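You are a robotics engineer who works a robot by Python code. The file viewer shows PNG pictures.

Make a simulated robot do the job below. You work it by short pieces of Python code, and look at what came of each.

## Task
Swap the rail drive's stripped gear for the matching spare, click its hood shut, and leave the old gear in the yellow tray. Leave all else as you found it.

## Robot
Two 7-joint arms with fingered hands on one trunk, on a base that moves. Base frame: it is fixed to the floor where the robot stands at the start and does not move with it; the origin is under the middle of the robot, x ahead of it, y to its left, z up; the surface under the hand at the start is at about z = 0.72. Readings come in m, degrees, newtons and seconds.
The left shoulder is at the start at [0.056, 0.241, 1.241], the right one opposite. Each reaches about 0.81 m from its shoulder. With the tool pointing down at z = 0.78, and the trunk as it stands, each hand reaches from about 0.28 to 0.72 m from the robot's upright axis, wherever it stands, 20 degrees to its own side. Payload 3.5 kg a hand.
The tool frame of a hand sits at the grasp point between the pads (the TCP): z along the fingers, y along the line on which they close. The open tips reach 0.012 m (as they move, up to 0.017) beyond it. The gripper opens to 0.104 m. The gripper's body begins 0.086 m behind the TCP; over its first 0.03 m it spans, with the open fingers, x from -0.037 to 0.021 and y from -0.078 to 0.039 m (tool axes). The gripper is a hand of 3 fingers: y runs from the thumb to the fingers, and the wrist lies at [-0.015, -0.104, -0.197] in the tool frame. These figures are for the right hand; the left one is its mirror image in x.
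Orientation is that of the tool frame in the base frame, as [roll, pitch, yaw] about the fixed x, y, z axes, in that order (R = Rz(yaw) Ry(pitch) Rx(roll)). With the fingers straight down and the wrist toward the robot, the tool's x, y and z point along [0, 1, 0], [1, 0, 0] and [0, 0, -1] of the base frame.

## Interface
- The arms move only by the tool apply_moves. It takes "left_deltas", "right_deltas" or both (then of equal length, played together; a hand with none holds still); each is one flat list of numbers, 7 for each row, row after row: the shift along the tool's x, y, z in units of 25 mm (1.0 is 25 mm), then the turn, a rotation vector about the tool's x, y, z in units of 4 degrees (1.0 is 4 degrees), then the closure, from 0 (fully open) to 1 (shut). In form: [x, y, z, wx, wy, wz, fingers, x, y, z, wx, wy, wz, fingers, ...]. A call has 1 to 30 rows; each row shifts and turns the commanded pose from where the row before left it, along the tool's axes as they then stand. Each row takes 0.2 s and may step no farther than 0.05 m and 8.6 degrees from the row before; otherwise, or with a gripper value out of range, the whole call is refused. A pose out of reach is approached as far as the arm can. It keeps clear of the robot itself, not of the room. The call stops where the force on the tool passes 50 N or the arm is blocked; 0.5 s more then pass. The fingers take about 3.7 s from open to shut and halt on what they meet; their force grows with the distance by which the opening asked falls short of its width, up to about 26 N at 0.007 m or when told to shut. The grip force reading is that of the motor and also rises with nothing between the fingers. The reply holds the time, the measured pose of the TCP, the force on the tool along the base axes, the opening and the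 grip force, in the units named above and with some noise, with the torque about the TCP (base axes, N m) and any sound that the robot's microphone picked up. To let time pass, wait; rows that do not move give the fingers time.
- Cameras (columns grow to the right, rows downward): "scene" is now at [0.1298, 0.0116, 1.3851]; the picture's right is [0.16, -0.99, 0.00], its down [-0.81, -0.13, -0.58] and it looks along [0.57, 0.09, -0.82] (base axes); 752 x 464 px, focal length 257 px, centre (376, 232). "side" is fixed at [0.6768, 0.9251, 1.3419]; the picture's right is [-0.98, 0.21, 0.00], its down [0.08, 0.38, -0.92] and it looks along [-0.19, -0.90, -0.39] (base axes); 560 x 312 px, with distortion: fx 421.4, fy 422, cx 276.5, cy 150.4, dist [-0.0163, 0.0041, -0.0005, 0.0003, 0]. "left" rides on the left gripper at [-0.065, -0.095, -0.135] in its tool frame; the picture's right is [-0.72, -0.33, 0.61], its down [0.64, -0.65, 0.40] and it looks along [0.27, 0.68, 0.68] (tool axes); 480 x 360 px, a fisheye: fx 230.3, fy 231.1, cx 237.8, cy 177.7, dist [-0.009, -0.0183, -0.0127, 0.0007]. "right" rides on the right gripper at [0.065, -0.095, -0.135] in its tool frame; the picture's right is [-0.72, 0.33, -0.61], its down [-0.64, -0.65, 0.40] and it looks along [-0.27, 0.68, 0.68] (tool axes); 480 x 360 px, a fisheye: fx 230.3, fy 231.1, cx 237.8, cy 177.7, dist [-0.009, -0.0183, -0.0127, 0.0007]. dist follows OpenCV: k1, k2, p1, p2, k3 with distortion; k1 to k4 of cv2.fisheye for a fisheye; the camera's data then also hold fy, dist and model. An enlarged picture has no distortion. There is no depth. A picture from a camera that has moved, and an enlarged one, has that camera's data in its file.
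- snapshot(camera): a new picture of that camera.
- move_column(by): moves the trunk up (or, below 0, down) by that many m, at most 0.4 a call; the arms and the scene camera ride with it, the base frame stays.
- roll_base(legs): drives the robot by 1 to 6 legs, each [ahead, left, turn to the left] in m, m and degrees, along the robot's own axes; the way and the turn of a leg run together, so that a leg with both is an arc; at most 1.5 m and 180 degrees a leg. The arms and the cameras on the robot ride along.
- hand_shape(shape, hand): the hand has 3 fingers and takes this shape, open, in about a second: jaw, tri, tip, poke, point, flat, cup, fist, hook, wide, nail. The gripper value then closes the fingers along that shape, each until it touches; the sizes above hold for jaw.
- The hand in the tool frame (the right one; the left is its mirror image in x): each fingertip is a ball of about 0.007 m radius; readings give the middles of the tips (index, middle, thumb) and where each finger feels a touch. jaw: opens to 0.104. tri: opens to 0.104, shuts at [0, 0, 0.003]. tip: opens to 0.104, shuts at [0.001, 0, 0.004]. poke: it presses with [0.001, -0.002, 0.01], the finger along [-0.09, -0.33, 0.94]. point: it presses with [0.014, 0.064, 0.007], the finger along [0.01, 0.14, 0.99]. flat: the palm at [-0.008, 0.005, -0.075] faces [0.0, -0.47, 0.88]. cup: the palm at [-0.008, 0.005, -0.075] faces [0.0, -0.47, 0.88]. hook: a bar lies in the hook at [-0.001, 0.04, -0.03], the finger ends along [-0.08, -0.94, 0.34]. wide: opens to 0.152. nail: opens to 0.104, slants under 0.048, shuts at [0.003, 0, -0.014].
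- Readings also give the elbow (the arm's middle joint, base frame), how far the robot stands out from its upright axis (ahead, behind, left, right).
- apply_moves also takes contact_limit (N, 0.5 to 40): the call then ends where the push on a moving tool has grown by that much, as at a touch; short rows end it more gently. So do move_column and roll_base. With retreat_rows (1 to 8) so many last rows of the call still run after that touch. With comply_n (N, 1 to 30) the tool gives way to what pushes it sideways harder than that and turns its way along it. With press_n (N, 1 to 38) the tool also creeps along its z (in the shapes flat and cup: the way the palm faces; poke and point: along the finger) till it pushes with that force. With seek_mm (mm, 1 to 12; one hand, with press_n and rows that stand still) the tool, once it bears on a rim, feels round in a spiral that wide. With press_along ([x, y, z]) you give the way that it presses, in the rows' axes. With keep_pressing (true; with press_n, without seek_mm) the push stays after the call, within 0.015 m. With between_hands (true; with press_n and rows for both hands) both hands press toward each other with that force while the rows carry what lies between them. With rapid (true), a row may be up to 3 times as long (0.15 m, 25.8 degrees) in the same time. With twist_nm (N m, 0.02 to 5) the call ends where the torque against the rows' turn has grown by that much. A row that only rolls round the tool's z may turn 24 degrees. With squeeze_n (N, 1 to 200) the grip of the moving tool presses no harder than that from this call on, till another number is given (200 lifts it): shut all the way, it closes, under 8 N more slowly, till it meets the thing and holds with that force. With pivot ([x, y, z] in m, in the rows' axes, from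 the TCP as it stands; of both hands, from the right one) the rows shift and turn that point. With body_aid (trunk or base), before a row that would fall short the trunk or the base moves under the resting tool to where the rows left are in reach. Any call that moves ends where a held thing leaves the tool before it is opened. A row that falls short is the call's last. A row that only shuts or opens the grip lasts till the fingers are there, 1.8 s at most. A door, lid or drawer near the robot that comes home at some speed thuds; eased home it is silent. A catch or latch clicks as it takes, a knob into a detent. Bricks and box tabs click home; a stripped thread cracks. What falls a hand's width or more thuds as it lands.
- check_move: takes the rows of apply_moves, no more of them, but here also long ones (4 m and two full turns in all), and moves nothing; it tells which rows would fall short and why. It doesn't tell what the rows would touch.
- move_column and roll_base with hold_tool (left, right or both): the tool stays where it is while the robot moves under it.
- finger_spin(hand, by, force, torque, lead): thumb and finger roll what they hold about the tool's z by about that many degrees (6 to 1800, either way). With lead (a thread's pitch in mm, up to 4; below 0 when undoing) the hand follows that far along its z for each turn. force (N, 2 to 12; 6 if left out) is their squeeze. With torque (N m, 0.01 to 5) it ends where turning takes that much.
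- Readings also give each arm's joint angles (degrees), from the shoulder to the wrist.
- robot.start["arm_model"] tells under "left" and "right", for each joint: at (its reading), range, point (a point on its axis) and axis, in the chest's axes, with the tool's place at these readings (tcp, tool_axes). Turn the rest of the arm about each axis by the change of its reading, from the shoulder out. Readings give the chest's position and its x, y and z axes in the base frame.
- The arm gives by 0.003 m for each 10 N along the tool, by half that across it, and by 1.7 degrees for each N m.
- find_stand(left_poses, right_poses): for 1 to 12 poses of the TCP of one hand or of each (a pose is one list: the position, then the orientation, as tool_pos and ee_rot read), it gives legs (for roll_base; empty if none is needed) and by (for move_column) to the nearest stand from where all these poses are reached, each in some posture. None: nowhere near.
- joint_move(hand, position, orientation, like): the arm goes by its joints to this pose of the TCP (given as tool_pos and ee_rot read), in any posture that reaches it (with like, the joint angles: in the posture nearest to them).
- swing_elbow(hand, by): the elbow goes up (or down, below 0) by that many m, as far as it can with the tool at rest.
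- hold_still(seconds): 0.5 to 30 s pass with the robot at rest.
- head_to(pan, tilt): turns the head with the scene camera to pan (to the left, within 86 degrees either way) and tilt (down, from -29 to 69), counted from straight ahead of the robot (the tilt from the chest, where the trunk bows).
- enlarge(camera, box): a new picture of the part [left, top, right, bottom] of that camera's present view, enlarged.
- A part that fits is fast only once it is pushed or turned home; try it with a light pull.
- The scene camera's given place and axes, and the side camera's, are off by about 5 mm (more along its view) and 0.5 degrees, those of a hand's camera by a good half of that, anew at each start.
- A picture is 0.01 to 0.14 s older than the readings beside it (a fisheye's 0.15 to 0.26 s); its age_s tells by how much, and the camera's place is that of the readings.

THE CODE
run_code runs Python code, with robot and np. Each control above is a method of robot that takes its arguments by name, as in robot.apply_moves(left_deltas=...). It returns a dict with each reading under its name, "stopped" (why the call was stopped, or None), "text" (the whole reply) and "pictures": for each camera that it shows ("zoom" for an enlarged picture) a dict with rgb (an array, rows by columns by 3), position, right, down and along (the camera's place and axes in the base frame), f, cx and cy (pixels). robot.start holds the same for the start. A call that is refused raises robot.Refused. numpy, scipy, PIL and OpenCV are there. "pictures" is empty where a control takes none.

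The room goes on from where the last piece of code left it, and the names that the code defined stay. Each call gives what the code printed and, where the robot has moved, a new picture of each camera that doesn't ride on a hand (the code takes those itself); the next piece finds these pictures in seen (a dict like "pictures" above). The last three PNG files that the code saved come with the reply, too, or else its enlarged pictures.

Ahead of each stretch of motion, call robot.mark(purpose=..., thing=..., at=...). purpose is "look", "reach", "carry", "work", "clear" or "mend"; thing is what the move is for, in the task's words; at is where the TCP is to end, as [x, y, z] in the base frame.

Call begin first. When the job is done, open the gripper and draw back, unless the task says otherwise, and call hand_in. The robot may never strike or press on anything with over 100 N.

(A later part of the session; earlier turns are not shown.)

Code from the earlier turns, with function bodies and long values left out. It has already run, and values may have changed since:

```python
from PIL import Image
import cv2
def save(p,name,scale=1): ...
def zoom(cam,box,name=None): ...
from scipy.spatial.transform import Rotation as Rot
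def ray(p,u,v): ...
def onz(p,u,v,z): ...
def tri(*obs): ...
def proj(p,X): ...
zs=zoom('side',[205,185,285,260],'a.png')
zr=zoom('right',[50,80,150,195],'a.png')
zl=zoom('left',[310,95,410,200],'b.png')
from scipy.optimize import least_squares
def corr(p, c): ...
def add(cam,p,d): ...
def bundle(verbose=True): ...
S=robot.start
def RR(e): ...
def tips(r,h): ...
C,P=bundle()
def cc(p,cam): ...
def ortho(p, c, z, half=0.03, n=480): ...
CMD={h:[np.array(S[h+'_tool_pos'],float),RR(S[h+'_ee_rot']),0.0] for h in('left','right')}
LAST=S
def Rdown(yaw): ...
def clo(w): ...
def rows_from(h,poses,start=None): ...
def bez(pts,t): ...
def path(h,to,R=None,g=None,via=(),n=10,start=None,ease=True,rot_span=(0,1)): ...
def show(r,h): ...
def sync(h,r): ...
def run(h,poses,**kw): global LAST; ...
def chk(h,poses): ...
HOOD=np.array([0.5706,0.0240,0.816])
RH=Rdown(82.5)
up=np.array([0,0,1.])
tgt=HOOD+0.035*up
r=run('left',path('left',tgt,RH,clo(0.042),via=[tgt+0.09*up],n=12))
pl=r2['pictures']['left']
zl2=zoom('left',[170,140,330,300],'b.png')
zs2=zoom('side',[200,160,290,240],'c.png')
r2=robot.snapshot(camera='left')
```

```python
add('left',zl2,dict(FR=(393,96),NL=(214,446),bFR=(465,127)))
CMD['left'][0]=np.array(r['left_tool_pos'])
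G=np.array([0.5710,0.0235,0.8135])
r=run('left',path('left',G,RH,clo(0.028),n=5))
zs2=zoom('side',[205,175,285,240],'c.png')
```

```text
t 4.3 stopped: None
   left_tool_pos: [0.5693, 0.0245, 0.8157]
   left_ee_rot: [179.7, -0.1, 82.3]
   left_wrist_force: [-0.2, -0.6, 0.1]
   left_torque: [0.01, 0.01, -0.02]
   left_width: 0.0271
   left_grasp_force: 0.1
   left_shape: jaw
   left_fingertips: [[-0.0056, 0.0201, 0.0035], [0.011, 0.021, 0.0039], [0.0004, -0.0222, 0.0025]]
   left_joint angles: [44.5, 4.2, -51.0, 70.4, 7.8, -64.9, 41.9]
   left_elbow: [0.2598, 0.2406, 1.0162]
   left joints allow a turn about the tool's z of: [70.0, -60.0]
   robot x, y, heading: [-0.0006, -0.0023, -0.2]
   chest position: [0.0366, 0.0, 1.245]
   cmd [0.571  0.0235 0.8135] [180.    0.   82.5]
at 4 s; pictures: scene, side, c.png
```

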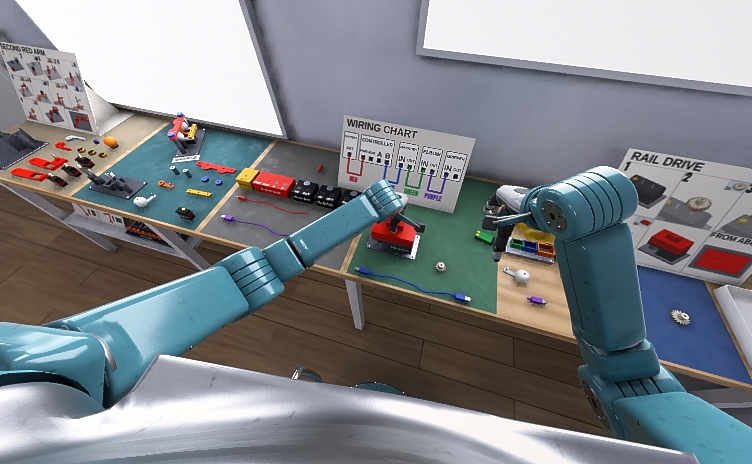

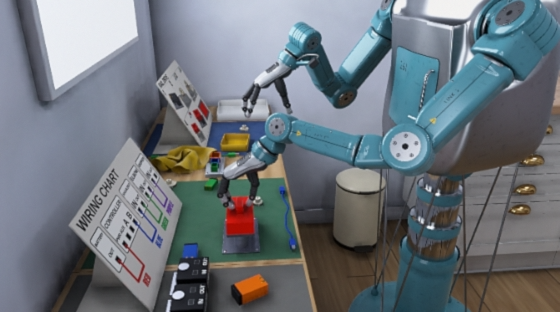

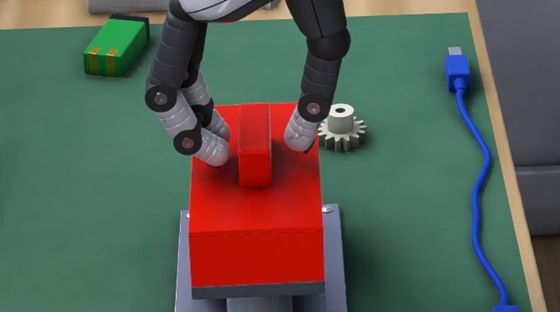

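```python
CMD['left'][0]=np.array([0.5693,0.0247,0.8162])
G=np.array([0.5710,0.0240,0.8125])
ps=path('left',G,RH,clo(0.022),n=2)+[(G,RH,1.0)]*3
r=run('left',ps)
HG=r
zs2=zoom('side',[205,175,285,240],'c.png')
zl3=zoom('left',[170,120,350,300],'b.png')
```

```text
t 6.0 stopped: None
   left_tool_pos: [0.5702, 0.0241, 0.8119]
   left_ee_rot: [179.7, -0.1, 82.3]
   left_wrist_force: [-2.9, 1.2, 0.6]
   left_mean force: [-3.35, 1.06, 0.65]
   left_torque: [0.02, -0.01, 0.03]
   left_width: 0.0152
   left_grasp_force: 25.8
   left_shape: jaw
   left_fingertips: [[-0.0068, 0.0126, 0.0034], [0.011, 0.0134, 0.0031], [-0.0009, -0.0117, 0.0021]]
   left_touch: [[-0.0074, 0.0079, 0.0021], [0.0106, 0.0075, 0.0027], [-0.001, -0.008, 0.0021]]
   left_joint angles: [44.6, 3.9, -51.0, 69.3, 7.7, -64.1, 41.9]
   left_elbow: [0.2614, 0.2379, 1.0154]
   left joints allow a turn about the tool's z of: [70.0, -60.0]
   robot x, y, heading: [-0.0006, -0.0023, -0.2]
   chest position: [0.0362, 0.0, 1.245]
   cmd [0.571  0.024  0.8125] [180.    0.   82.5]
at 6 s; pictures: scene, side, c.png, b.png
```

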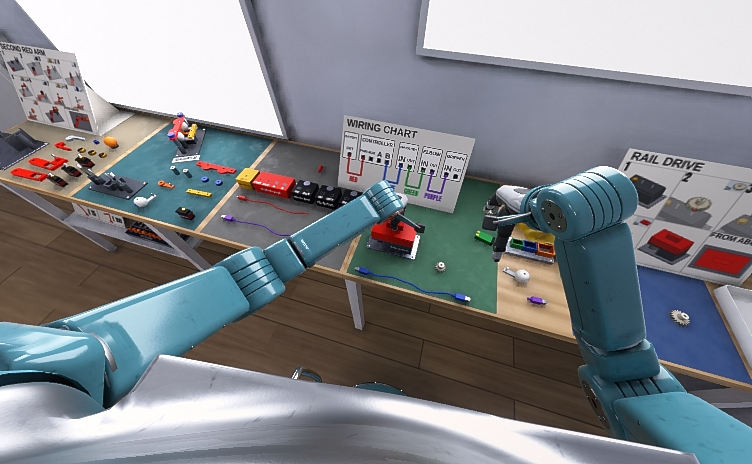

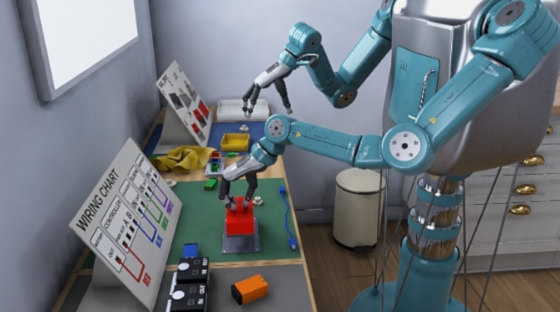

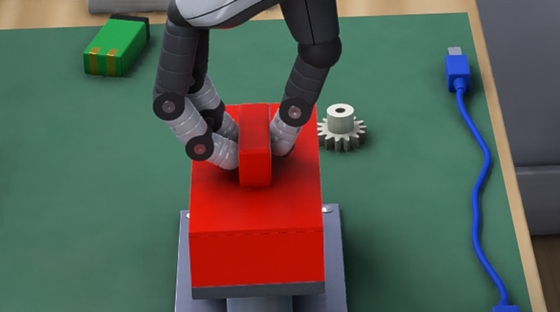

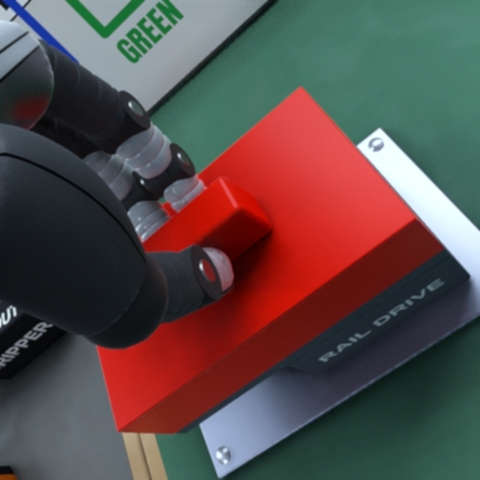

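```python
G0=np.array([0.5705,0.0241,0.8125])
robot.mark(purpose='work',thing="rail drive's hood",at=(G0+0.05*up).tolist())
ps=[(G0+dz*up,RH,1.0) for dz in (0.002,0.004,0.006,0.008,0.011,0.015,0.021,0.03,0.041,0.05)]
r=run('left',ps,contact_limit=35)
zs2=zoom('side',[195,160,295,250],'c.png')
zl4=zoom('left',[170,120,350,300],'b.png')
```

```text
t 9.1 stopped: None
   left_tool_pos: [0.5693, 0.022, 0.8619]
   left_ee_rot: [179.9, 0.1, 82.5]
   left_wrist_force: [-0.5, 0.0, -1.0]
   left_torque: [0.02, 0.02, 0.0]
   left_width: 0.0149
   left_grasp_force: 26.1
   left_shape: jaw
   left_fingertips: [[-0.0072, 0.013, 0.0035], [0.0114, 0.0147, 0.0035], [0.0, -0.0117, 0.0021]]
   left_touch: [[-0.0064, 0.0085, 0.0031], [0.0117, 0.0091, 0.0027], [-0.0005, -0.0075, 0.0026]]
   left_joint angles: [46.7, 4.7, -49.2, 77.2, 9.6, -73.0, 40.6]
   left_elbow: [0.2697, 0.2456, 1.0255]
   left joints allow a turn about the tool's z of: [80.0, -70.0]
   robot x, y, heading: [-0.0006, -0.0023, -0.2]
   chest position: [0.0366, -0.0001, 1.245]
   heard: pop
   cmd [0.5705 0.0241 0.8625] [180.    0.   82.5]
at 9 s; pictures: scene, side, c.png, b.png
```

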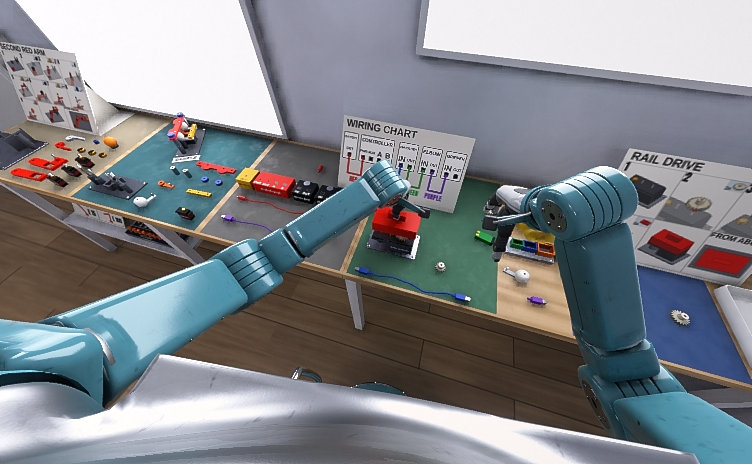

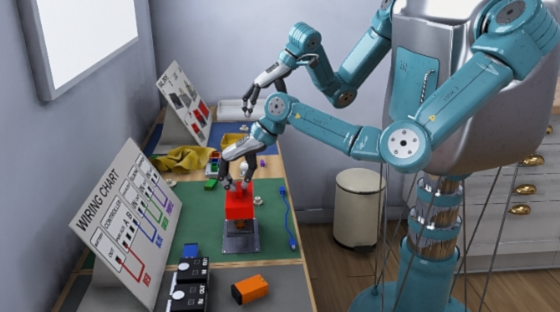

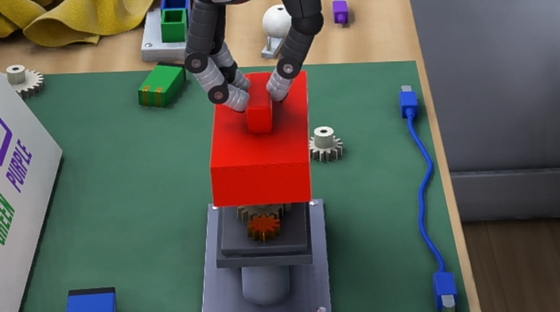

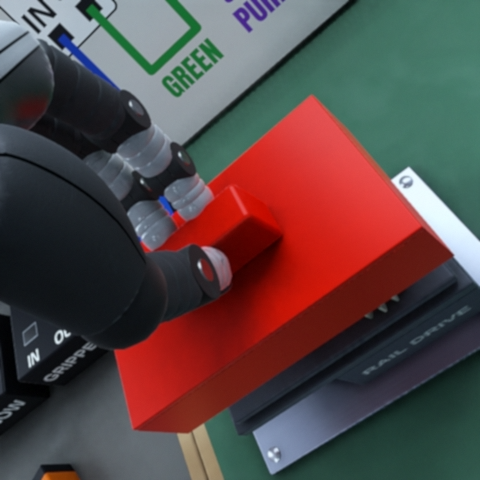

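```python
add('left',zl3,dict(FR=(302,87),NR=(415,215),NL=(119,432),bFR=(380,128)))
C,P=bundle()
hc=np.mean([P[k] for k in('FL','FR','NL','NR')],0)
ey=(P['FL']+P['NL']-P['FR']-P['NR'])/2;ex=(P['FL']+P['FR']-P['NL']-P['NR'])/2
print(hc,np.linalg.norm(ex),np.linalg.norm(ey),np.degrees(np.arctan2(-ey[0],ey[1])),np.degrees(np.arctan2(ex[1],ex[0])))
a,b=np.linalg.norm(ex)/2,np.linalg.norm(ey)/2;H=0.032
HM=dict(FL=(a,b,0),FR=(a,-b,0),NL=(-a,b,0),NR=(-a,-b,0),FLb=(a,b,-H),FRb=(a,-b,-H),NLb=(-a,b,-H),NRb=(-a,-b,-H))
def hoodfit(obs,x0):
    def res(x):
        R=RR(x[3:]);return np.concatenate([proj(p,x[:3]+R@np.array(HM[k]))-np.array(v) for p,d in obs for k,v in d.items()])
    s=least_squares(res,x0,x_scale=[.001]*3+[1]*3);print(s.x,np.round(s.fun,1));return s.x
h0=hoodfit([(cc(zl3,'left'),dict(FR=(302,87),NR=(415,215),NL=(119,432),NRb=(445,248),NLb=(177,433))),(cc(zs,'side'),dict(FL=(202,159),FR=(206,50),NR=(311,46),NL=(317,154),NLb=(318,202),FLb=(204,207)))],[*hc,0,0,-7.5])
h1=hoodfit([(cc(zl4,'left'),dict(FR=(311,95),NR=(423,225),NL=(136,431),NRb=(453,257),NLb=(189,432))),(cc(zs2,'side'),dict(FL=(210.5,166.5),NL=(309.5,162.5),NR=(307,71),NLb=(311,201),FLb=(213,205)))],[*hc,0,0,-7.5])
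```

```text
cost 82.25414499085112
scene [ 2.1204  0.514  -4.6672] [ 0.2764 -0.0106 -0.3798]
side [ 2.8631 -0.2246  0.4511] [-0.0451  0.1164  0.1275]
right [ 1.6729 -1.4761  0.1857] [-0.0074  0.0433 -0.1803]
left [-0.3044  0.1114  1.1398] [ 0.0237 -0.0876  0.0635]
FL [0.6112 0.0801 0.7979]
FR [ 0.5949 -0.0416  0.7985]
NL [0.5464 0.0881 0.7975]
NR [ 0.5303 -0.0335  0.7983]
bFL [0.6254 0.0922 0.7243]
bFR [ 0.6051 -0.0563  0.7247]
bNL [0.5371 0.1036 0.7231]
bNR [ 0.5168 -0.0447  0.7245]
g1 [ 0.5024 -0.1209  0.7417]
g2 [ 0.4535 -0.7252  0.7459]
g3 [ 0.7529 -0.2894  0.7428]
[0.5707 0.0233 0.7981] 0.0652607966254815 0.12273204881850265 -7.576345057821011 -7.0752499476315185
[ 0.5712  0.0227  0.7981 -0.5548  0.2897 -7.3949] [-1.2 -0.5  0.6  2.1  0.9 -0.5  0.5 -0.6 -0.4  0.7 -1.1  0.6 -0.4  0.4
 -1.4 -0.5 -0.3 -0.4  0.2 -1.2 -0.1  0. ]
[ 0.5693  0.0224  0.8404 -1.8418  0.6012 -8.4357] [-0.  -1.5  0.2  1.9 -2.4 -1.3  1.  -2.5 -0.3 -0.6  1.7  0.1  0.8 -0.3
  0.2  1.7  0.9  1.3  2.1  1.8]
at 9 s; pictures: none, as the robot has not moved
```

```python
zo=zoom('scene',[210,160,400,300])
im=ortho(cc(zo,'scene'),[0.6,0.25],0.722,half=0.2,n=800).copy()
for x in np.arange(0.4,0.81,0.05):
    v=int((0.8-x)/0.4*800);cv2.line(im,(0,v),(800,v),(255,255,0),1);cv2.putText(im,'%.2f'%x,(2,v-2),0,0.5,(255,255,0),1)
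for y in np.arange(0.05,0.46,0.05):
    u=int((0.45-y)/0.4*800);cv2.line(im,(u,0),(u,800),(255,255,0),1);cv2.putText(im,'%.2f'%y,(u+2,14),0,0.5,(255,255,0),1)
Image.fromarray(im).save('a.png')
zs3=zoom('side',[225,175,255,200],'b.png')
zl5=zoom('left',[210,180,285,240],'c.png')
```

```text
at 9 s; pictures: a.png, b.png, c.png
```

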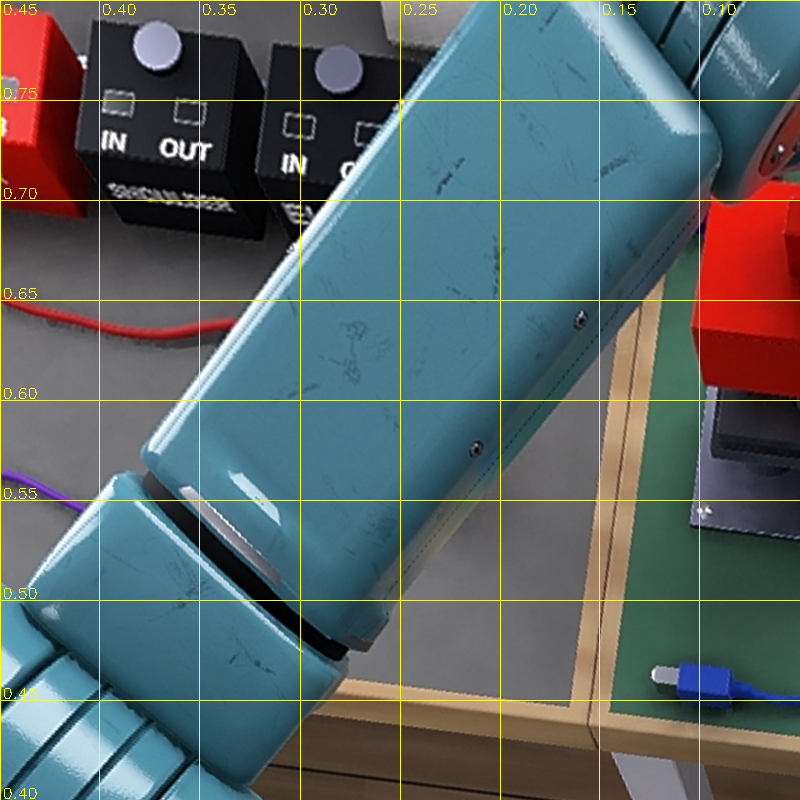

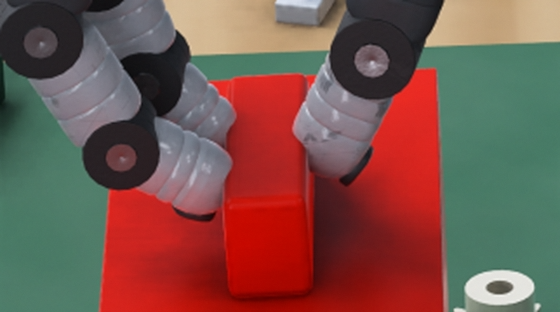

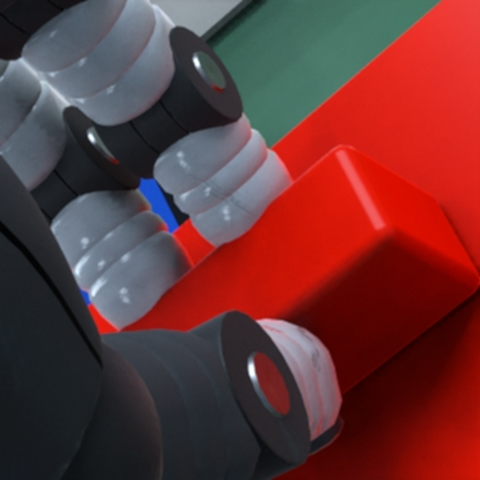

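```python
def ortho2(p,c,z,half,n=700):
    g=np.linspace(half,-half,n)
    X,Y=np.meshgrid(c[0]+g,c[1]+g,indexing='ij')
    Q=np.stack([X,Y,np.full_like(X,z)],-1)-p['position']
    a,b,d=Q@p['right'],Q@p['down'],Q@p['along']
    if p.get('model')=='fisheye':
        r=np.hypot(a,b);th=np.arctan2(r,d);k=p['dist'];td=th*(1+k[0]*th**2+k[1]*th**4+k[2]*th**6+k[3]*th**8)
        u=p['cx']+p['f']*td*a/r;v=p['cy']+p['fy']*td*b/r
    else:
        u=p['cx']+p['f']*a/d;v=p['cy']+p.get('fy',p['f'])*b/d
    return cv2.remap(p['rgb'],u.astype('f4'),v.astype('f4'),cv2.INTER_CUBIC)
def grid(im,c,half,step,fmt='%.2f'):
    im=im.copy();n=im.shape[0]
    for x in np.arange(np.ceil((c[0]-half)/step)*step,c[0]+half,step):
        v=int(round((c[0]+half-x)/2/half*(n-1)));cv2.line(im,(0,v),(n,v),(255,255,0),1);cv2.putText(im,fmt%x,(2,v-2),0,0.45,(255,255,0),1)
    for y in np.arange(np.ceil((c[1]-half)/step)*step,c[1]+half,step):
        u=int(round((c[1]+half-y)/2/half*(n-1)));cv2.line(im,(u,0),(u,n),(255,255,0),1);cv2.putText(im,fmt%y,(u+2,14),0,0.45,(255,255,0),1)
    return im
c=[0.6,0.25]
zsd=zoom('side',[160,230,330,312])
Image.fromarray(np.hstack([grid(ortho2(cc(S['pictures']['scene'],'scene'),c,0.722,0.2),c,0.2,0.05),grid(ortho2(cc(pl,'left'),c,0.722,0.2),c,0.2,0.05)])).save('a.png')
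Image.fromarray(grid(ortho2(cc(zsd,'side'),c,0.722,0.2),c,0.2,0.05)).save('b.png')
```

```text
at 9 s; pictures: a.png, b.png
```

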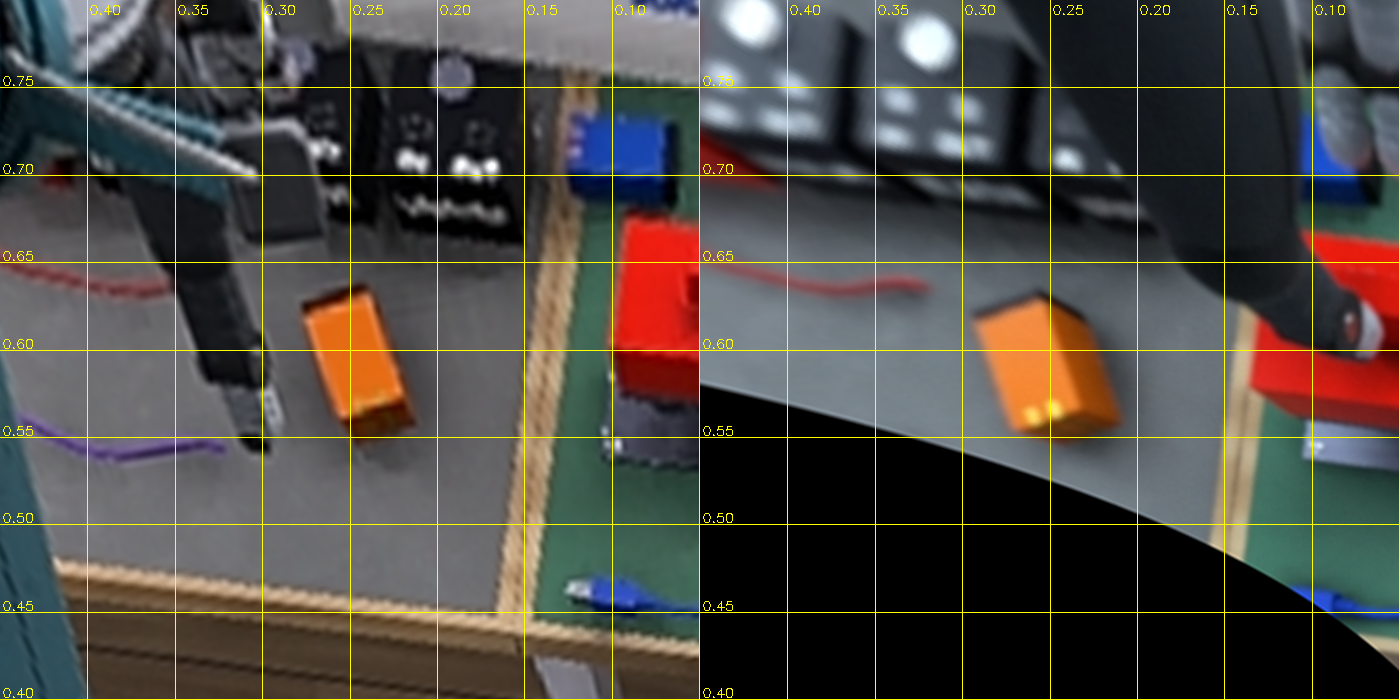

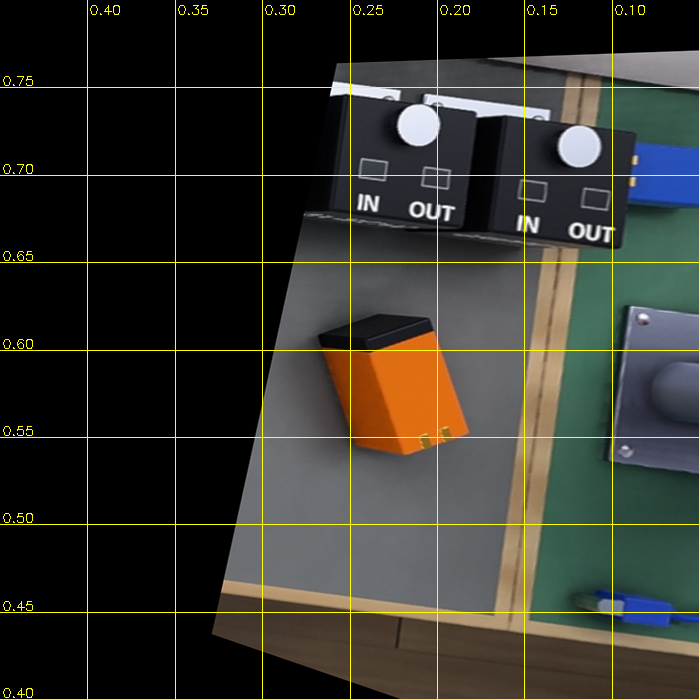

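```python
PARK=np.array([0.497,0.224,0.7745])
robot.mark(purpose='carry',thing="rail drive's hood",at=PARK.tolist())
t=PARK+0.010*up
ps=path('left',t,RH,1.0,via=[[0.52,0.14,0.875],[0.497,0.224,0.885],[0.497,0.224,0.85]],n=13)
print(np.array([p[0] for p in ps]))
r=run('left',ps)
if not r['stopped']:
    r=run('left',path('left',PARK-0.005*up,n=8,ease=False),contact_limit=2.5)
zl6=zoom('left',[170,120,350,300],'a.png')
zd=zoom('scene',[368,218,420,255],'b.png')
zds=zoom('side',[218,195,262,235],'c.png')
```

```text
[[0.5672 0.0317 0.8633]
 [0.5617 0.0446 0.8647]
 [0.5543 0.0625 0.8666]
 [0.5454 0.0847 0.8688]
 [0.5356 0.1102 0.8708]
 [0.5254 0.1378 0.872 ]
 [0.5154 0.1663 0.871 ]
 [0.5063 0.1937 0.8649]
 [0.4999 0.2142 0.8487]
 [0.4976 0.222  0.8263]
 [0.4971 0.2238 0.807 ]
 [0.497  0.224  0.7928]
 [0.497  0.224  0.7845]]
t 12.2 stopped: None
   left_tool_pos: [0.4978, 0.2226, 0.7836]
   left_ee_rot: [180.0, 0.0, 82.3]
   left_wrist_force: [0.3, 0.4, -1.1]
   left_torque: [-0.04, 0.01, -0.02]
   left_width: 0.0151
   left_grasp_force: 26.1
   left_shape: jaw
   left_fingertips: [[-0.0061, 0.0123, 0.003], [0.0112, 0.0119, 0.0034], [0.0, -0.0117, 0.0021]]
   left_touch: [[-0.0056, 0.0087, 0.0026], [0.0114, 0.009, 0.0014], [-0.0008, -0.0067, 0.0013]]
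   left_joint angles: [25.2, 35.8, -40.8, 96.6, 19.3, -57.1, 34.9]
   left_elbow: [0.16, 0.4004, 1.0081]
   left joints allow a turn about the tool's z of: [120.0, -140.0]
   robot x, y, heading: [-0.0006, -0.0023, -0.2]
   chest position: [0.0366, 0.0, 1.2451]
   cmd [0.497  0.224  0.7845] [180.    0.   82.5]
t 14.4 stopped: stopped in row 8 (left hand): the force on the tool changed by as much as was asked; the commanded pose now lies on the row's line, as far along as the tool got
   left_tool_pos: [0.4964, 0.2238, 0.7724]
   left_ee_rot: [179.8, 0.0, 82.3]
   left_wrist_force: [0.1, -0.3, 0.7]
   left_torque: [0.02, -0.08, 0.02]
   left_width: 0.0152
   left_grasp_force: 26.2
   left_shape: jaw
   left_fingertips: [[-0.0061, 0.0123, 0.003], [0.0112, 0.0119, 0.0034], [0.0, -0.0117, 0.0021]]
   left_touch: [[-0.0059, 0.0083, 0.0034], [0.0109, 0.009, 0.0015], [-0.0005, -0.0071, 0.002]]
   left_joint angles: [24.6, 35.3, -40.9, 95.0, 18.5, -55.4, 34.9]
   left_elbow: [0.1588, 0.3981, 1.0066]
   left joints allow a turn about the tool's z of: [110.0, -140.0]
   robot x, y, heading: [-0.0006, -0.0023, -0.2]
   chest position: [0.0365, 0.0, 1.2451]
   stopped in row 8 (left hand): the force on the tool changed by as much as was asked; the commanded pose now lies on the row's line, as far along as the tool got
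   cmd [0.4964 0.2238 0.7724] [179.8  -0.   82.3]
at 14 s; pictures: scene, side, a.png, b.png, c.png
```

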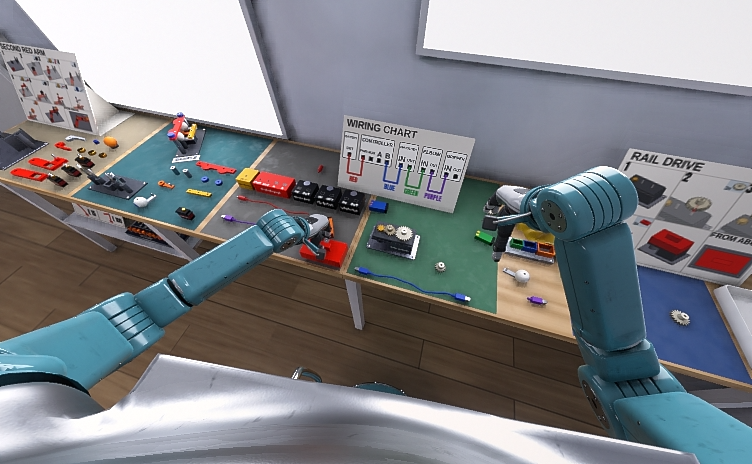

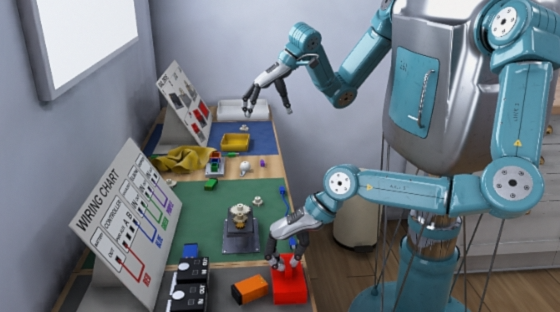

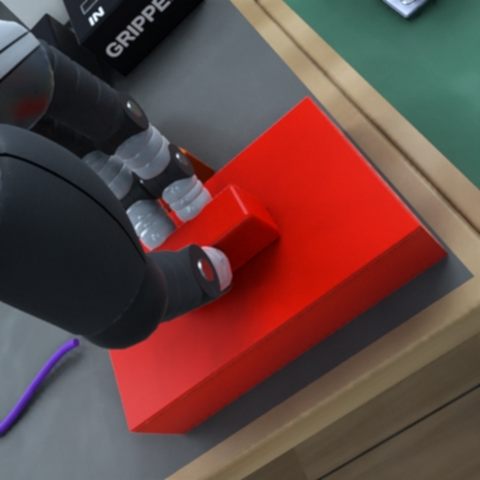

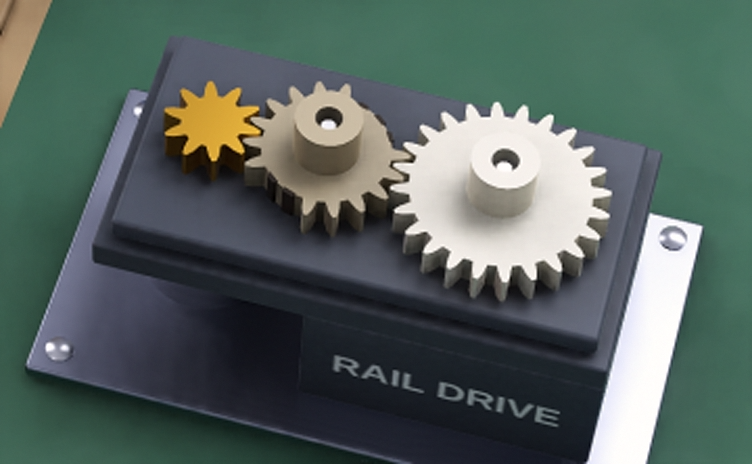

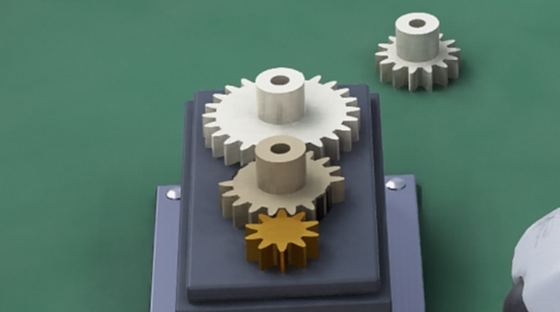

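```python
zdr=zoom('right',[65,100,140,180],'b.png')
m,e=tri((cc(zd,'scene'),328.5,117.5),(cc(zds,'side'),280.5,148.5));print(m,e)
bg,e=tri((cc(zd,'scene'),505,160),(cc(zds,'side'),280,80));print(bg,e)
pn,e=tri((cc(zd,'scene'),212,122),(cc(zds,'side'),282,231));print(pn,e)
print(np.linalg.norm((m-bg)[:2]),np.linalg.norm((m-pn)[:2]))
im=ortho2(cc(zd,'scene'),m,m[2]-0.012,0.06,960)
Image.fromarray(im).save('a.png')
```

```text
[0.5726 0.0375 0.7925] [0.0002, 0.0002]
[ 0.5671 -0.0039  0.7927] [0.0002, 0.0002]
[0.5762 0.065  0.7799] [0.0002, 0.0002]
0.041785381168436796 0.027717070743119063
at 14 s; pictures: b.png, a.png
```

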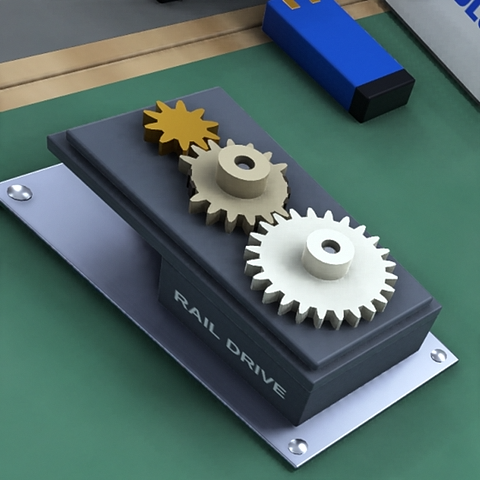

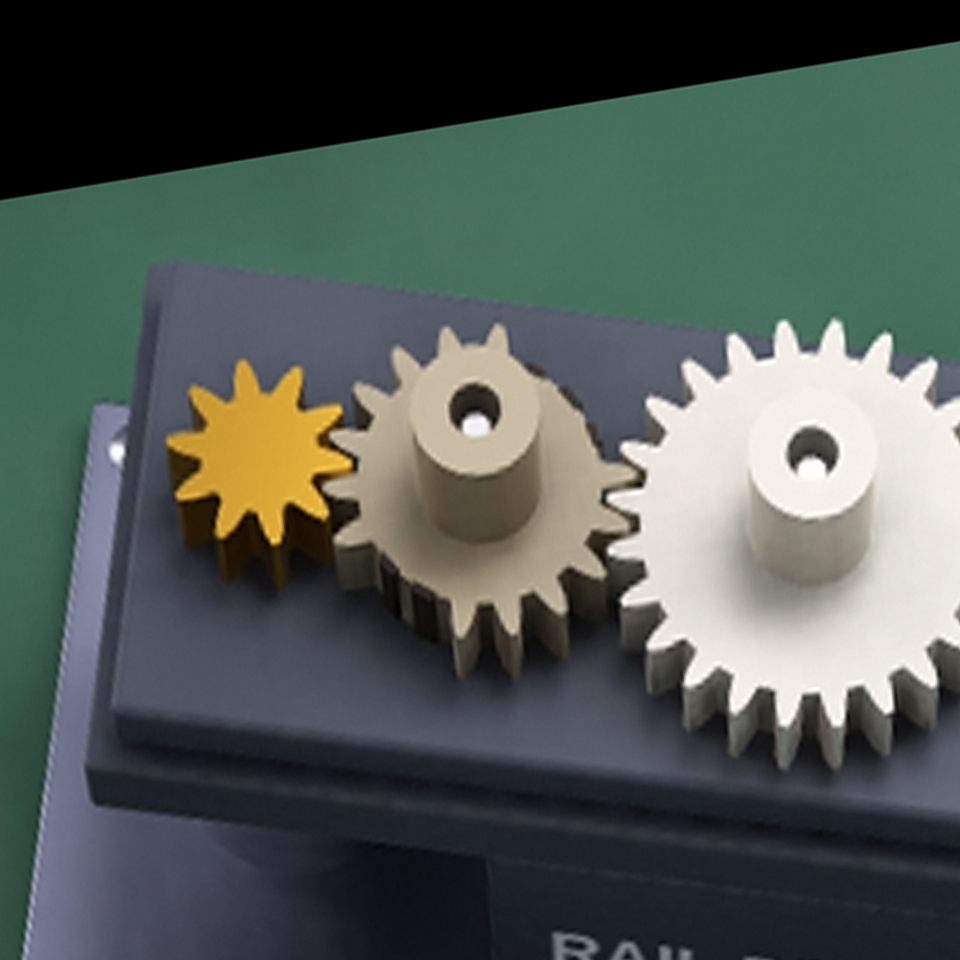

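```python
def phase(pts,N):
    pts=np.array(pts,float)
    s=least_squares(lambda x:np.linalg.norm(pts-x[:2],axis=1)-x[2],[*pts.mean(0),0.019],x_scale=0.001)
    an=np.arctan2(pts[:,1]-s.x[1],pts[:,0]-s.x[0]);z=np.mean(np.exp(1j*N*an))
    return s.x,np.degrees(np.angle(z))/N%(360/N),abs(z)
def px2w(pts,c,half,n): return [(c[0]+half-v/(n-1)*2*half,c[1]+half-u/(n-1)*2*half) for u,v in pts]
old=px2w([(500,324),(447,327),(397,348),(356,385),(330,434),(324,490),(336,543),(459,638),(513,635),(564,614),(604,577),(631,526),(637,474)],m,0.06,960)
for N in(17,18,19):print('old',N,phase(old,N))
sp=px2w([(u-480,v) for u,v in [(785,100),(733,85),(681,90),(632,112),(593,151),(571,200),(567,253),(581,305),(612,350),(656,382),(706,396),(760,391),(808,368),(847,330),(869,281)]],P['g2'],0.03,480)
for N in(17,18,19):print('spare',N,phase(sp,N))
add('scene',zd,dict(m=(328.5,117.5),bg=(505,160)));add('side',zds,dict(m=(280.5,148.5),bg=(280,80),g1=(417,23)));add('right',zdr,dict(m=(244.5,163),bg=(330.5,247)))
C,P=bundle()
RD=Rdown(105)
HUB=np.array([-0.0025,0.001,0])
GD=np.r_[P['m'][:2],P['m'][2]-0.001]-RD@HUB;print(GD)
chk('right',[(GD+0.04*up,RD,0.6),(GD,RD,0.6)]);
```

```text
old 17 (array([0.5724, 0.0374, 0.0197]), np.float64(7.477094272204513), np.float64(0.06422666637337654))
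old 18 (array([0.5724, 0.0374, 0.0197]), np.float64(12.551548504159225), np.float64(0.988968201513309))
old 19 (array([0.5724, 0.0374, 0.0197]), np.float64(18.279063302996466), np.float64(0.08987886732626324))
spare 17 (array([ 0.4534, -0.7254,  0.0194]), np.float64(9.225076106581831), np.float64(0.1677882561946359))
spare 18 (array([ 0.4534, -0.7254,  0.0194]), np.float64(14.902856853355445), np.float64(0.9945617520300335))
spare 19 (array([ 0.4534, -0.7254,  0.0194]), np.float64(1.3443878277024002), np.float64(0.21864962680579017))
cost 83.06215201702871
scene [ 2.2705  0.363  -4.9009] [ 0.2713 -0.0184 -0.3697]
side [ 2.9675 -0.1854  0.6808] [-0.0429  0.1107  0.1354]
right [ 1.6878 -1.507   0.0872] [-0.0066  0.0477 -0.1778]
left [-0.3437  0.0674  1.0802] [ 0.0249 -0.0897  0.0659]
FL [0.6112 0.0801 0.798 ]
FR [ 0.5949 -0.0416  0.7986]
NL [0.5464 0.0881 0.7976]
NR [ 0.5303 -0.0335  0.7984]
bFL [0.6254 0.0922 0.7244]
bFR [ 0.6051 -0.0563  0.7248]
bNL [0.5371 0.1036 0.7232]
bNR [ 0.5168 -0.0447  0.7246]
bg [ 0.5671 -0.004   0.7926]
g1 [ 0.5025 -0.121   0.7415]
g2 [ 0.4535 -0.7255  0.7459]
g3 [ 0.7529 -0.2894  0.7428]
m [0.5727 0.0374 0.7924]
[0.571  0.0395 0.7914]
every row is in reach
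right fingertips at the last pose, as now bent (base frame): [[0.625, 0.06, 0.789], [0.63, 0.044, 0.788], [0.514, 0.024, 0.79]]
at 14 s; pictures: scene, side
```

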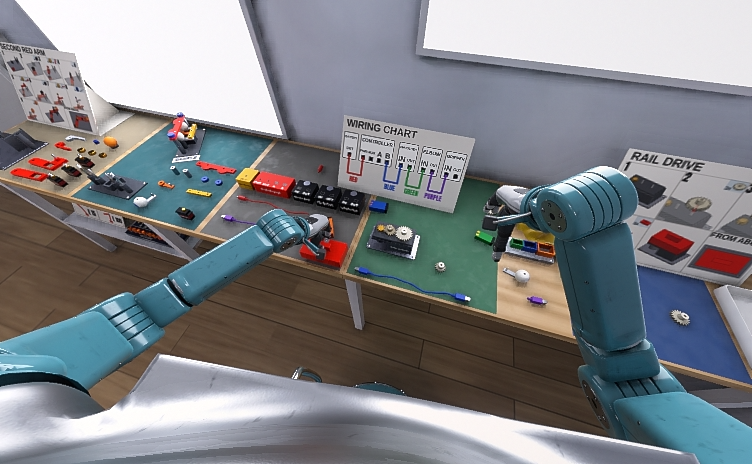

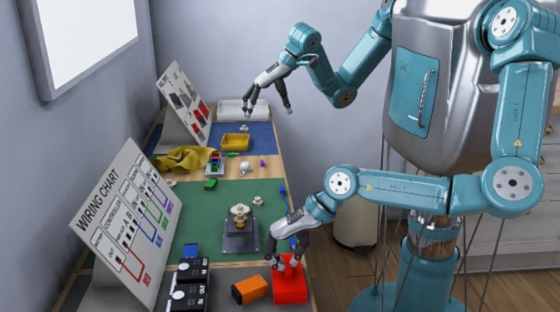

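```python
robot.mark(purpose='clear',thing="rail drive's hood",at=CMD['left'][0].tolist())
CMD['left'][0]=np.array([0.497,0.224,0.7724]);CMD['left'][1]=RH
r=run('left',[(CMD['left'][0],RH,clo(0.038))])
robot.mark(purpose='reach',thing="stripped gear",at=GD.tolist())
t=GD+0.04*up
r=run('right',path('right',t,RD,clo(0.034),via=[t+0.07*up],n=14))
r2=robot.snapshot(camera='right');pr=r2['pictures']['right'];save(pr,'a.png',2)
```

```text
t 15.8 stopped: None
   left_tool_pos: [0.4964, 0.2238, 0.7722]
   left_ee_rot: [179.9, 0.0, 82.3]
   left_wrist_force: [0.1, 0.0, 0.2]
   left_mean force: [-0.07, -0.11, 0.38]
   left_torque: [-0.01, 0.02, 0.02]
   left_width: 0.0371
   left_grasp_force: 0.1
   left_shape: jaw
   left_fingertips: [[-0.0067, 0.0255, 0.0037], [0.0106, 0.0258, 0.0043], [-0.0001, -0.0271, 0.0027]]
   left_joint angles: [24.6, 35.3, -40.9, 95.0, 18.5, -55.4, 34.8]
   left_elbow: [0.1588, 0.3981, 1.0066]
   left joints allow a turn about the tool's z of: [110.0, -140.0]
   robot x, y, heading: [-0.0006, -0.0023, -0.2]
   chest position: [0.0366, 0.0, 1.2451]
   cmd [0.497  0.224  0.7724] [180.    0.   82.5]
t 19.1 stopped: None
   right_tool_pos: [0.5706, 0.0402, 0.8333]
   right_ee_rot: [-179.8, 0.2, 105.1]
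   right_wrist_force: [-0.9, 0.0, 0.5]
   right_torque: [0.01, 0.01, 0.02]
   right_width: 0.033
   right_grasp_force: 0.1
   right_shape: jaw
   right_fingertips: [[0.0057, 0.0241, 0.004], [-0.0115, 0.0237, 0.0041], [0.0002, -0.0256, 0.003]]
   right_joint angles: [52.8, -1.4, -60.3, 62.7, 15.0, -62.4, 42.1]
   right_elbow: [0.2827, -0.2081, 1.0478]
   right joints allow a turn about the tool's z of: [50.0, -60.0]
   robot x, y, heading: [-0.0006, -0.0023, -0.2]
   chest position: [0.0367, 0.0, 1.2445]
   cmd [0.571  0.0395 0.8314] [-180.    0.  105.]
at 19 s; pictures: scene, side, a.png
```

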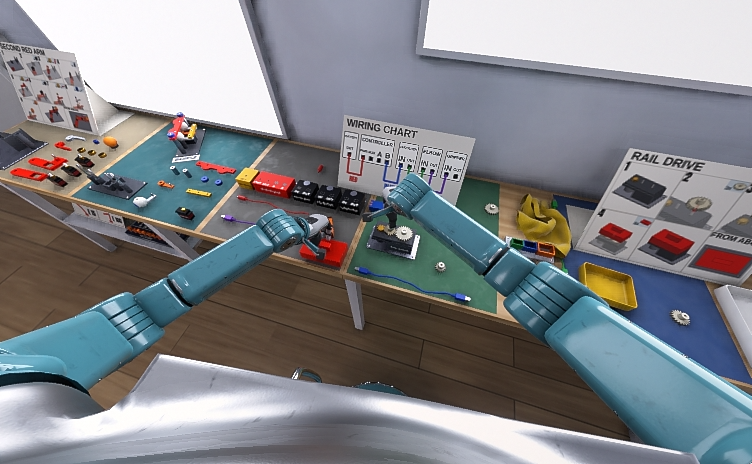

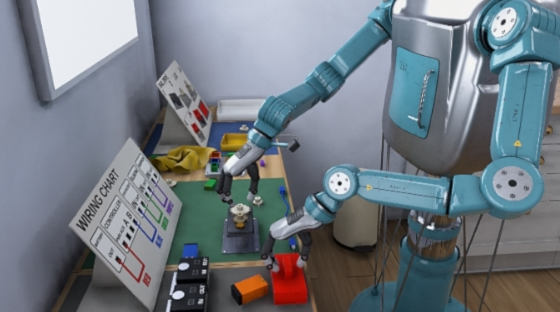

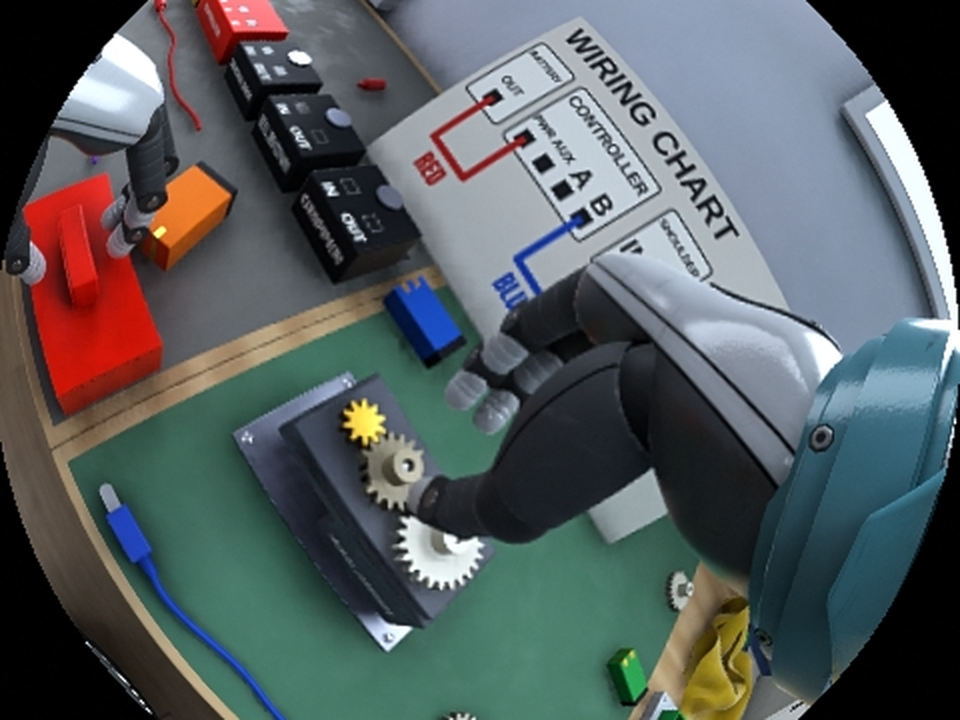

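```python
zr2=zoom('right',[165,175,275,285],'a.png')
zs4=zoom('side',[212,180,268,232],'b.png')
zty=zoom('scene',[565,250,700,335],'c.png')
print('m',proj(cc(zr2,'right'),P['m']),proj(cc(zs4,'side'),P['m']))
for t in tips(r,'right'): print(proj(cc(zr2,'right'),t),proj(cc(zs4,'side'),t))
print(zr2['f'],zs4['f'],zr2['position'],pr['position'],np.array(r['right_tool_pos'])+RR(r['right_ee_rot'])@np.array([0.065,-0.095,-0.135]))
```

```text
m [192.4233 240.9882] [280.2134 204.1584]
[295.9538  89.1247] [232.5566 149.2644]
[352.2155 139.2927] [217.5159 129.7286]
[225.3059 307.3092] [341.2308 111.6992]
896.3 2523.0 [0.4614 0.0782 0.9669] [0.4614 0.0782 0.9669] [0.4623 0.0788 0.9684]
at 19 s; pictures: a.png, b.png, c.png
```

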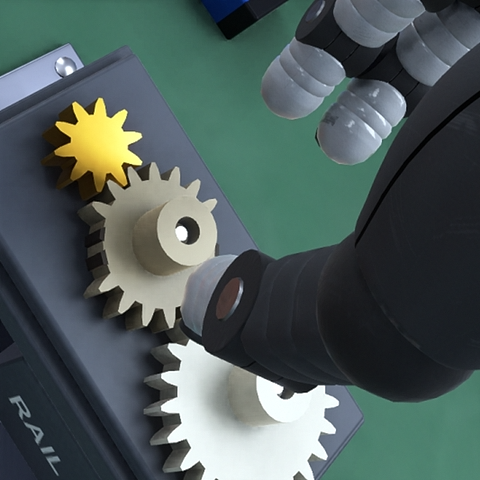

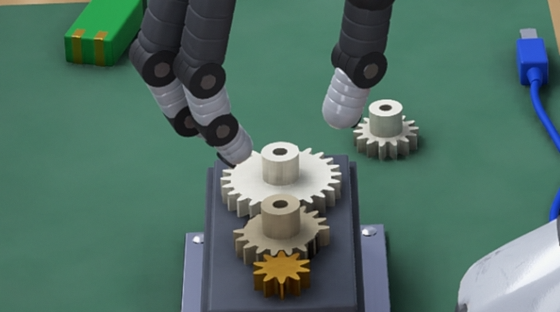

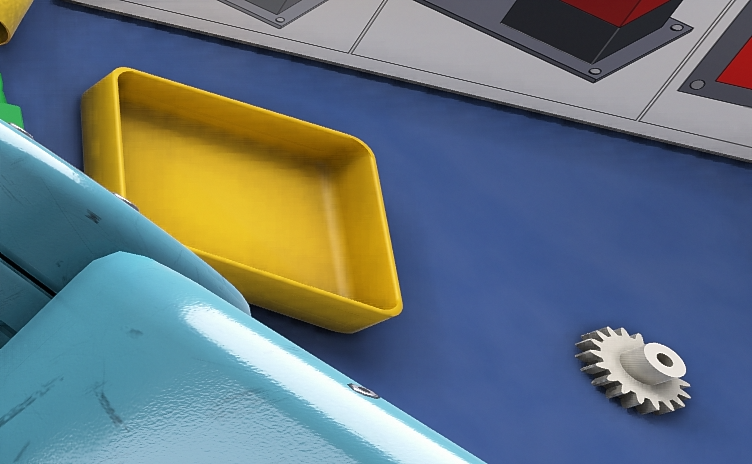

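```python
def camR(p): return np.array([p['right'],p['down'],p['along']]).T
def orth(M):
    u,s,vt=np.linalg.svd(M);return u@vt
RC={'right':orth(Rdown(90).T@np.array([[0.3259,-0.7189,0.614],[-0.6531,-0.6409,-0.4035],[0.6835,-0.2695,-0.6784]]).T)}
Mx=np.diag([-1,1,1.]);RC['left']=Mx@RC['right']@Mx
TC={'right':np.array([0.065,-0.095,-0.135]),'left':np.array([-0.065,-0.095,-0.135])}
def tcp(h):
    p=robot.snapshot(camera=h)['pictures'][h];R=orth(camR(p))@RC[h].T
    return p['position']-R@TC[h],R,p
def eul(R): return Rot.from_matrix(R).as_euler('xyz',degrees=True)
T,R,p=tcp('right');print(T,eul(R));print(camR(p)-camR(zr2))
Tl,Rl,_=tcp('left');print(Tl,eul(Rl))
```

```text
[0.5702 0.0397 0.8321] [179.9679   0.1446 105.0083]
[[0. 0. 0.]
 [0. 0. 0.]
 [0. 0. 0.]]
[0.4959 0.2226 0.7734] [179.9089  -0.0662  82.3501]
at 19 s; pictures: none, as the robot has not moved
```

```python
def mount(h,p,pos):
    R=orth(camR(p))@RC[h].T;return R.T@(p['position']-np.array(pos)),eul(R)
print(mount('right',zr,S['right_tool_pos']))
print(mount('right',zr2,r['right_tool_pos']))
print(mount('left',zl,S['left_tool_pos']))
print(mount('left',zl2,[0.5725, 0.0224, 0.8478]))
print(mount('left',zl3,HG['left_tool_pos']))
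print(mount('left',zl4,[0.5693, 0.022, 0.8619]))
print(mount('left',zl6,[0.4964, 0.2238, 0.7724]))
print(mount('left',tcp('left')[2],r['left_tool_pos']),r['left_tool_pos'],r['left_ee_rot'])
rr=robot.check_move(right_deltas=[0,0,0,0,0,0,CMD['right'][2]]);print({k:v for k,v in rr.items() if k!='pictures'})
print(onz(cc(zr2,'right'),187,230.5,0.7924),onz(zr2,187,230.5,0.7924))
print(tri((cc(zr2,'right'),187,230.5),(cc(zdr,'right'),244.5,163)),tri((zr2,187,230.5),(zdr,244.5,163)))
```

```text
(array([ 0.0647, -0.0959, -0.1357]), array([180.,   0.,  90.]))
(array([ 0.0646, -0.0956, -0.1338]), array([179.9679,   0.1446, 105.0083]))
(array([-0.0662, -0.0952, -0.1343]), array([179.9208,   0.0616,  89.9374]))
(array([-0.0643, -0.0962, -0.1364]), array([179.8014,   0.1361,  82.2277]))
(array([-0.0662, -0.0948, -0.136 ]), array([179.7892,   0.1029,  82.288 ]))
(array([-0.0641, -0.0957, -0.1348]), array([179.9062,   0.0032,  82.4113]))
(array([-0.0663, -0.0953, -0.1361]), array([179.8197,  -0.0757,  82.3381]))
(array([-0.0662, -0.0952, -0.1361]), array([179.9089,  -0.0662,  82.3501])) [0.4963, 0.2238, 0.7723] [179.9, 0.0, 82.3]
{'stopped': None, 'text': 'every row is in reach\nright fingertips at the last pose, as now bent (base frame): [[0.592, 0.052, 0.828], [0.597, 0.035, 0.828], [0.546, 0.033, 0.829]]', 'every row is in reach': '', 'right fingertips at the last pose, as now bent (base frame)': [[0.592, 0.052, 0.828], [0.597, 0.035, 0.828], [0.546, 0.033, 0.829]]}
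[0.5733 0.0399 0.7924] [0.5705 0.0404 0.7924]
(array([0.5756, 0.0391, 0.7884]), [0.0002, 0.0002]) (array([0.5734, 0.0395, 0.788 ]), [0.0002, 0.0002])
at 19 s; pictures: scene, side
```

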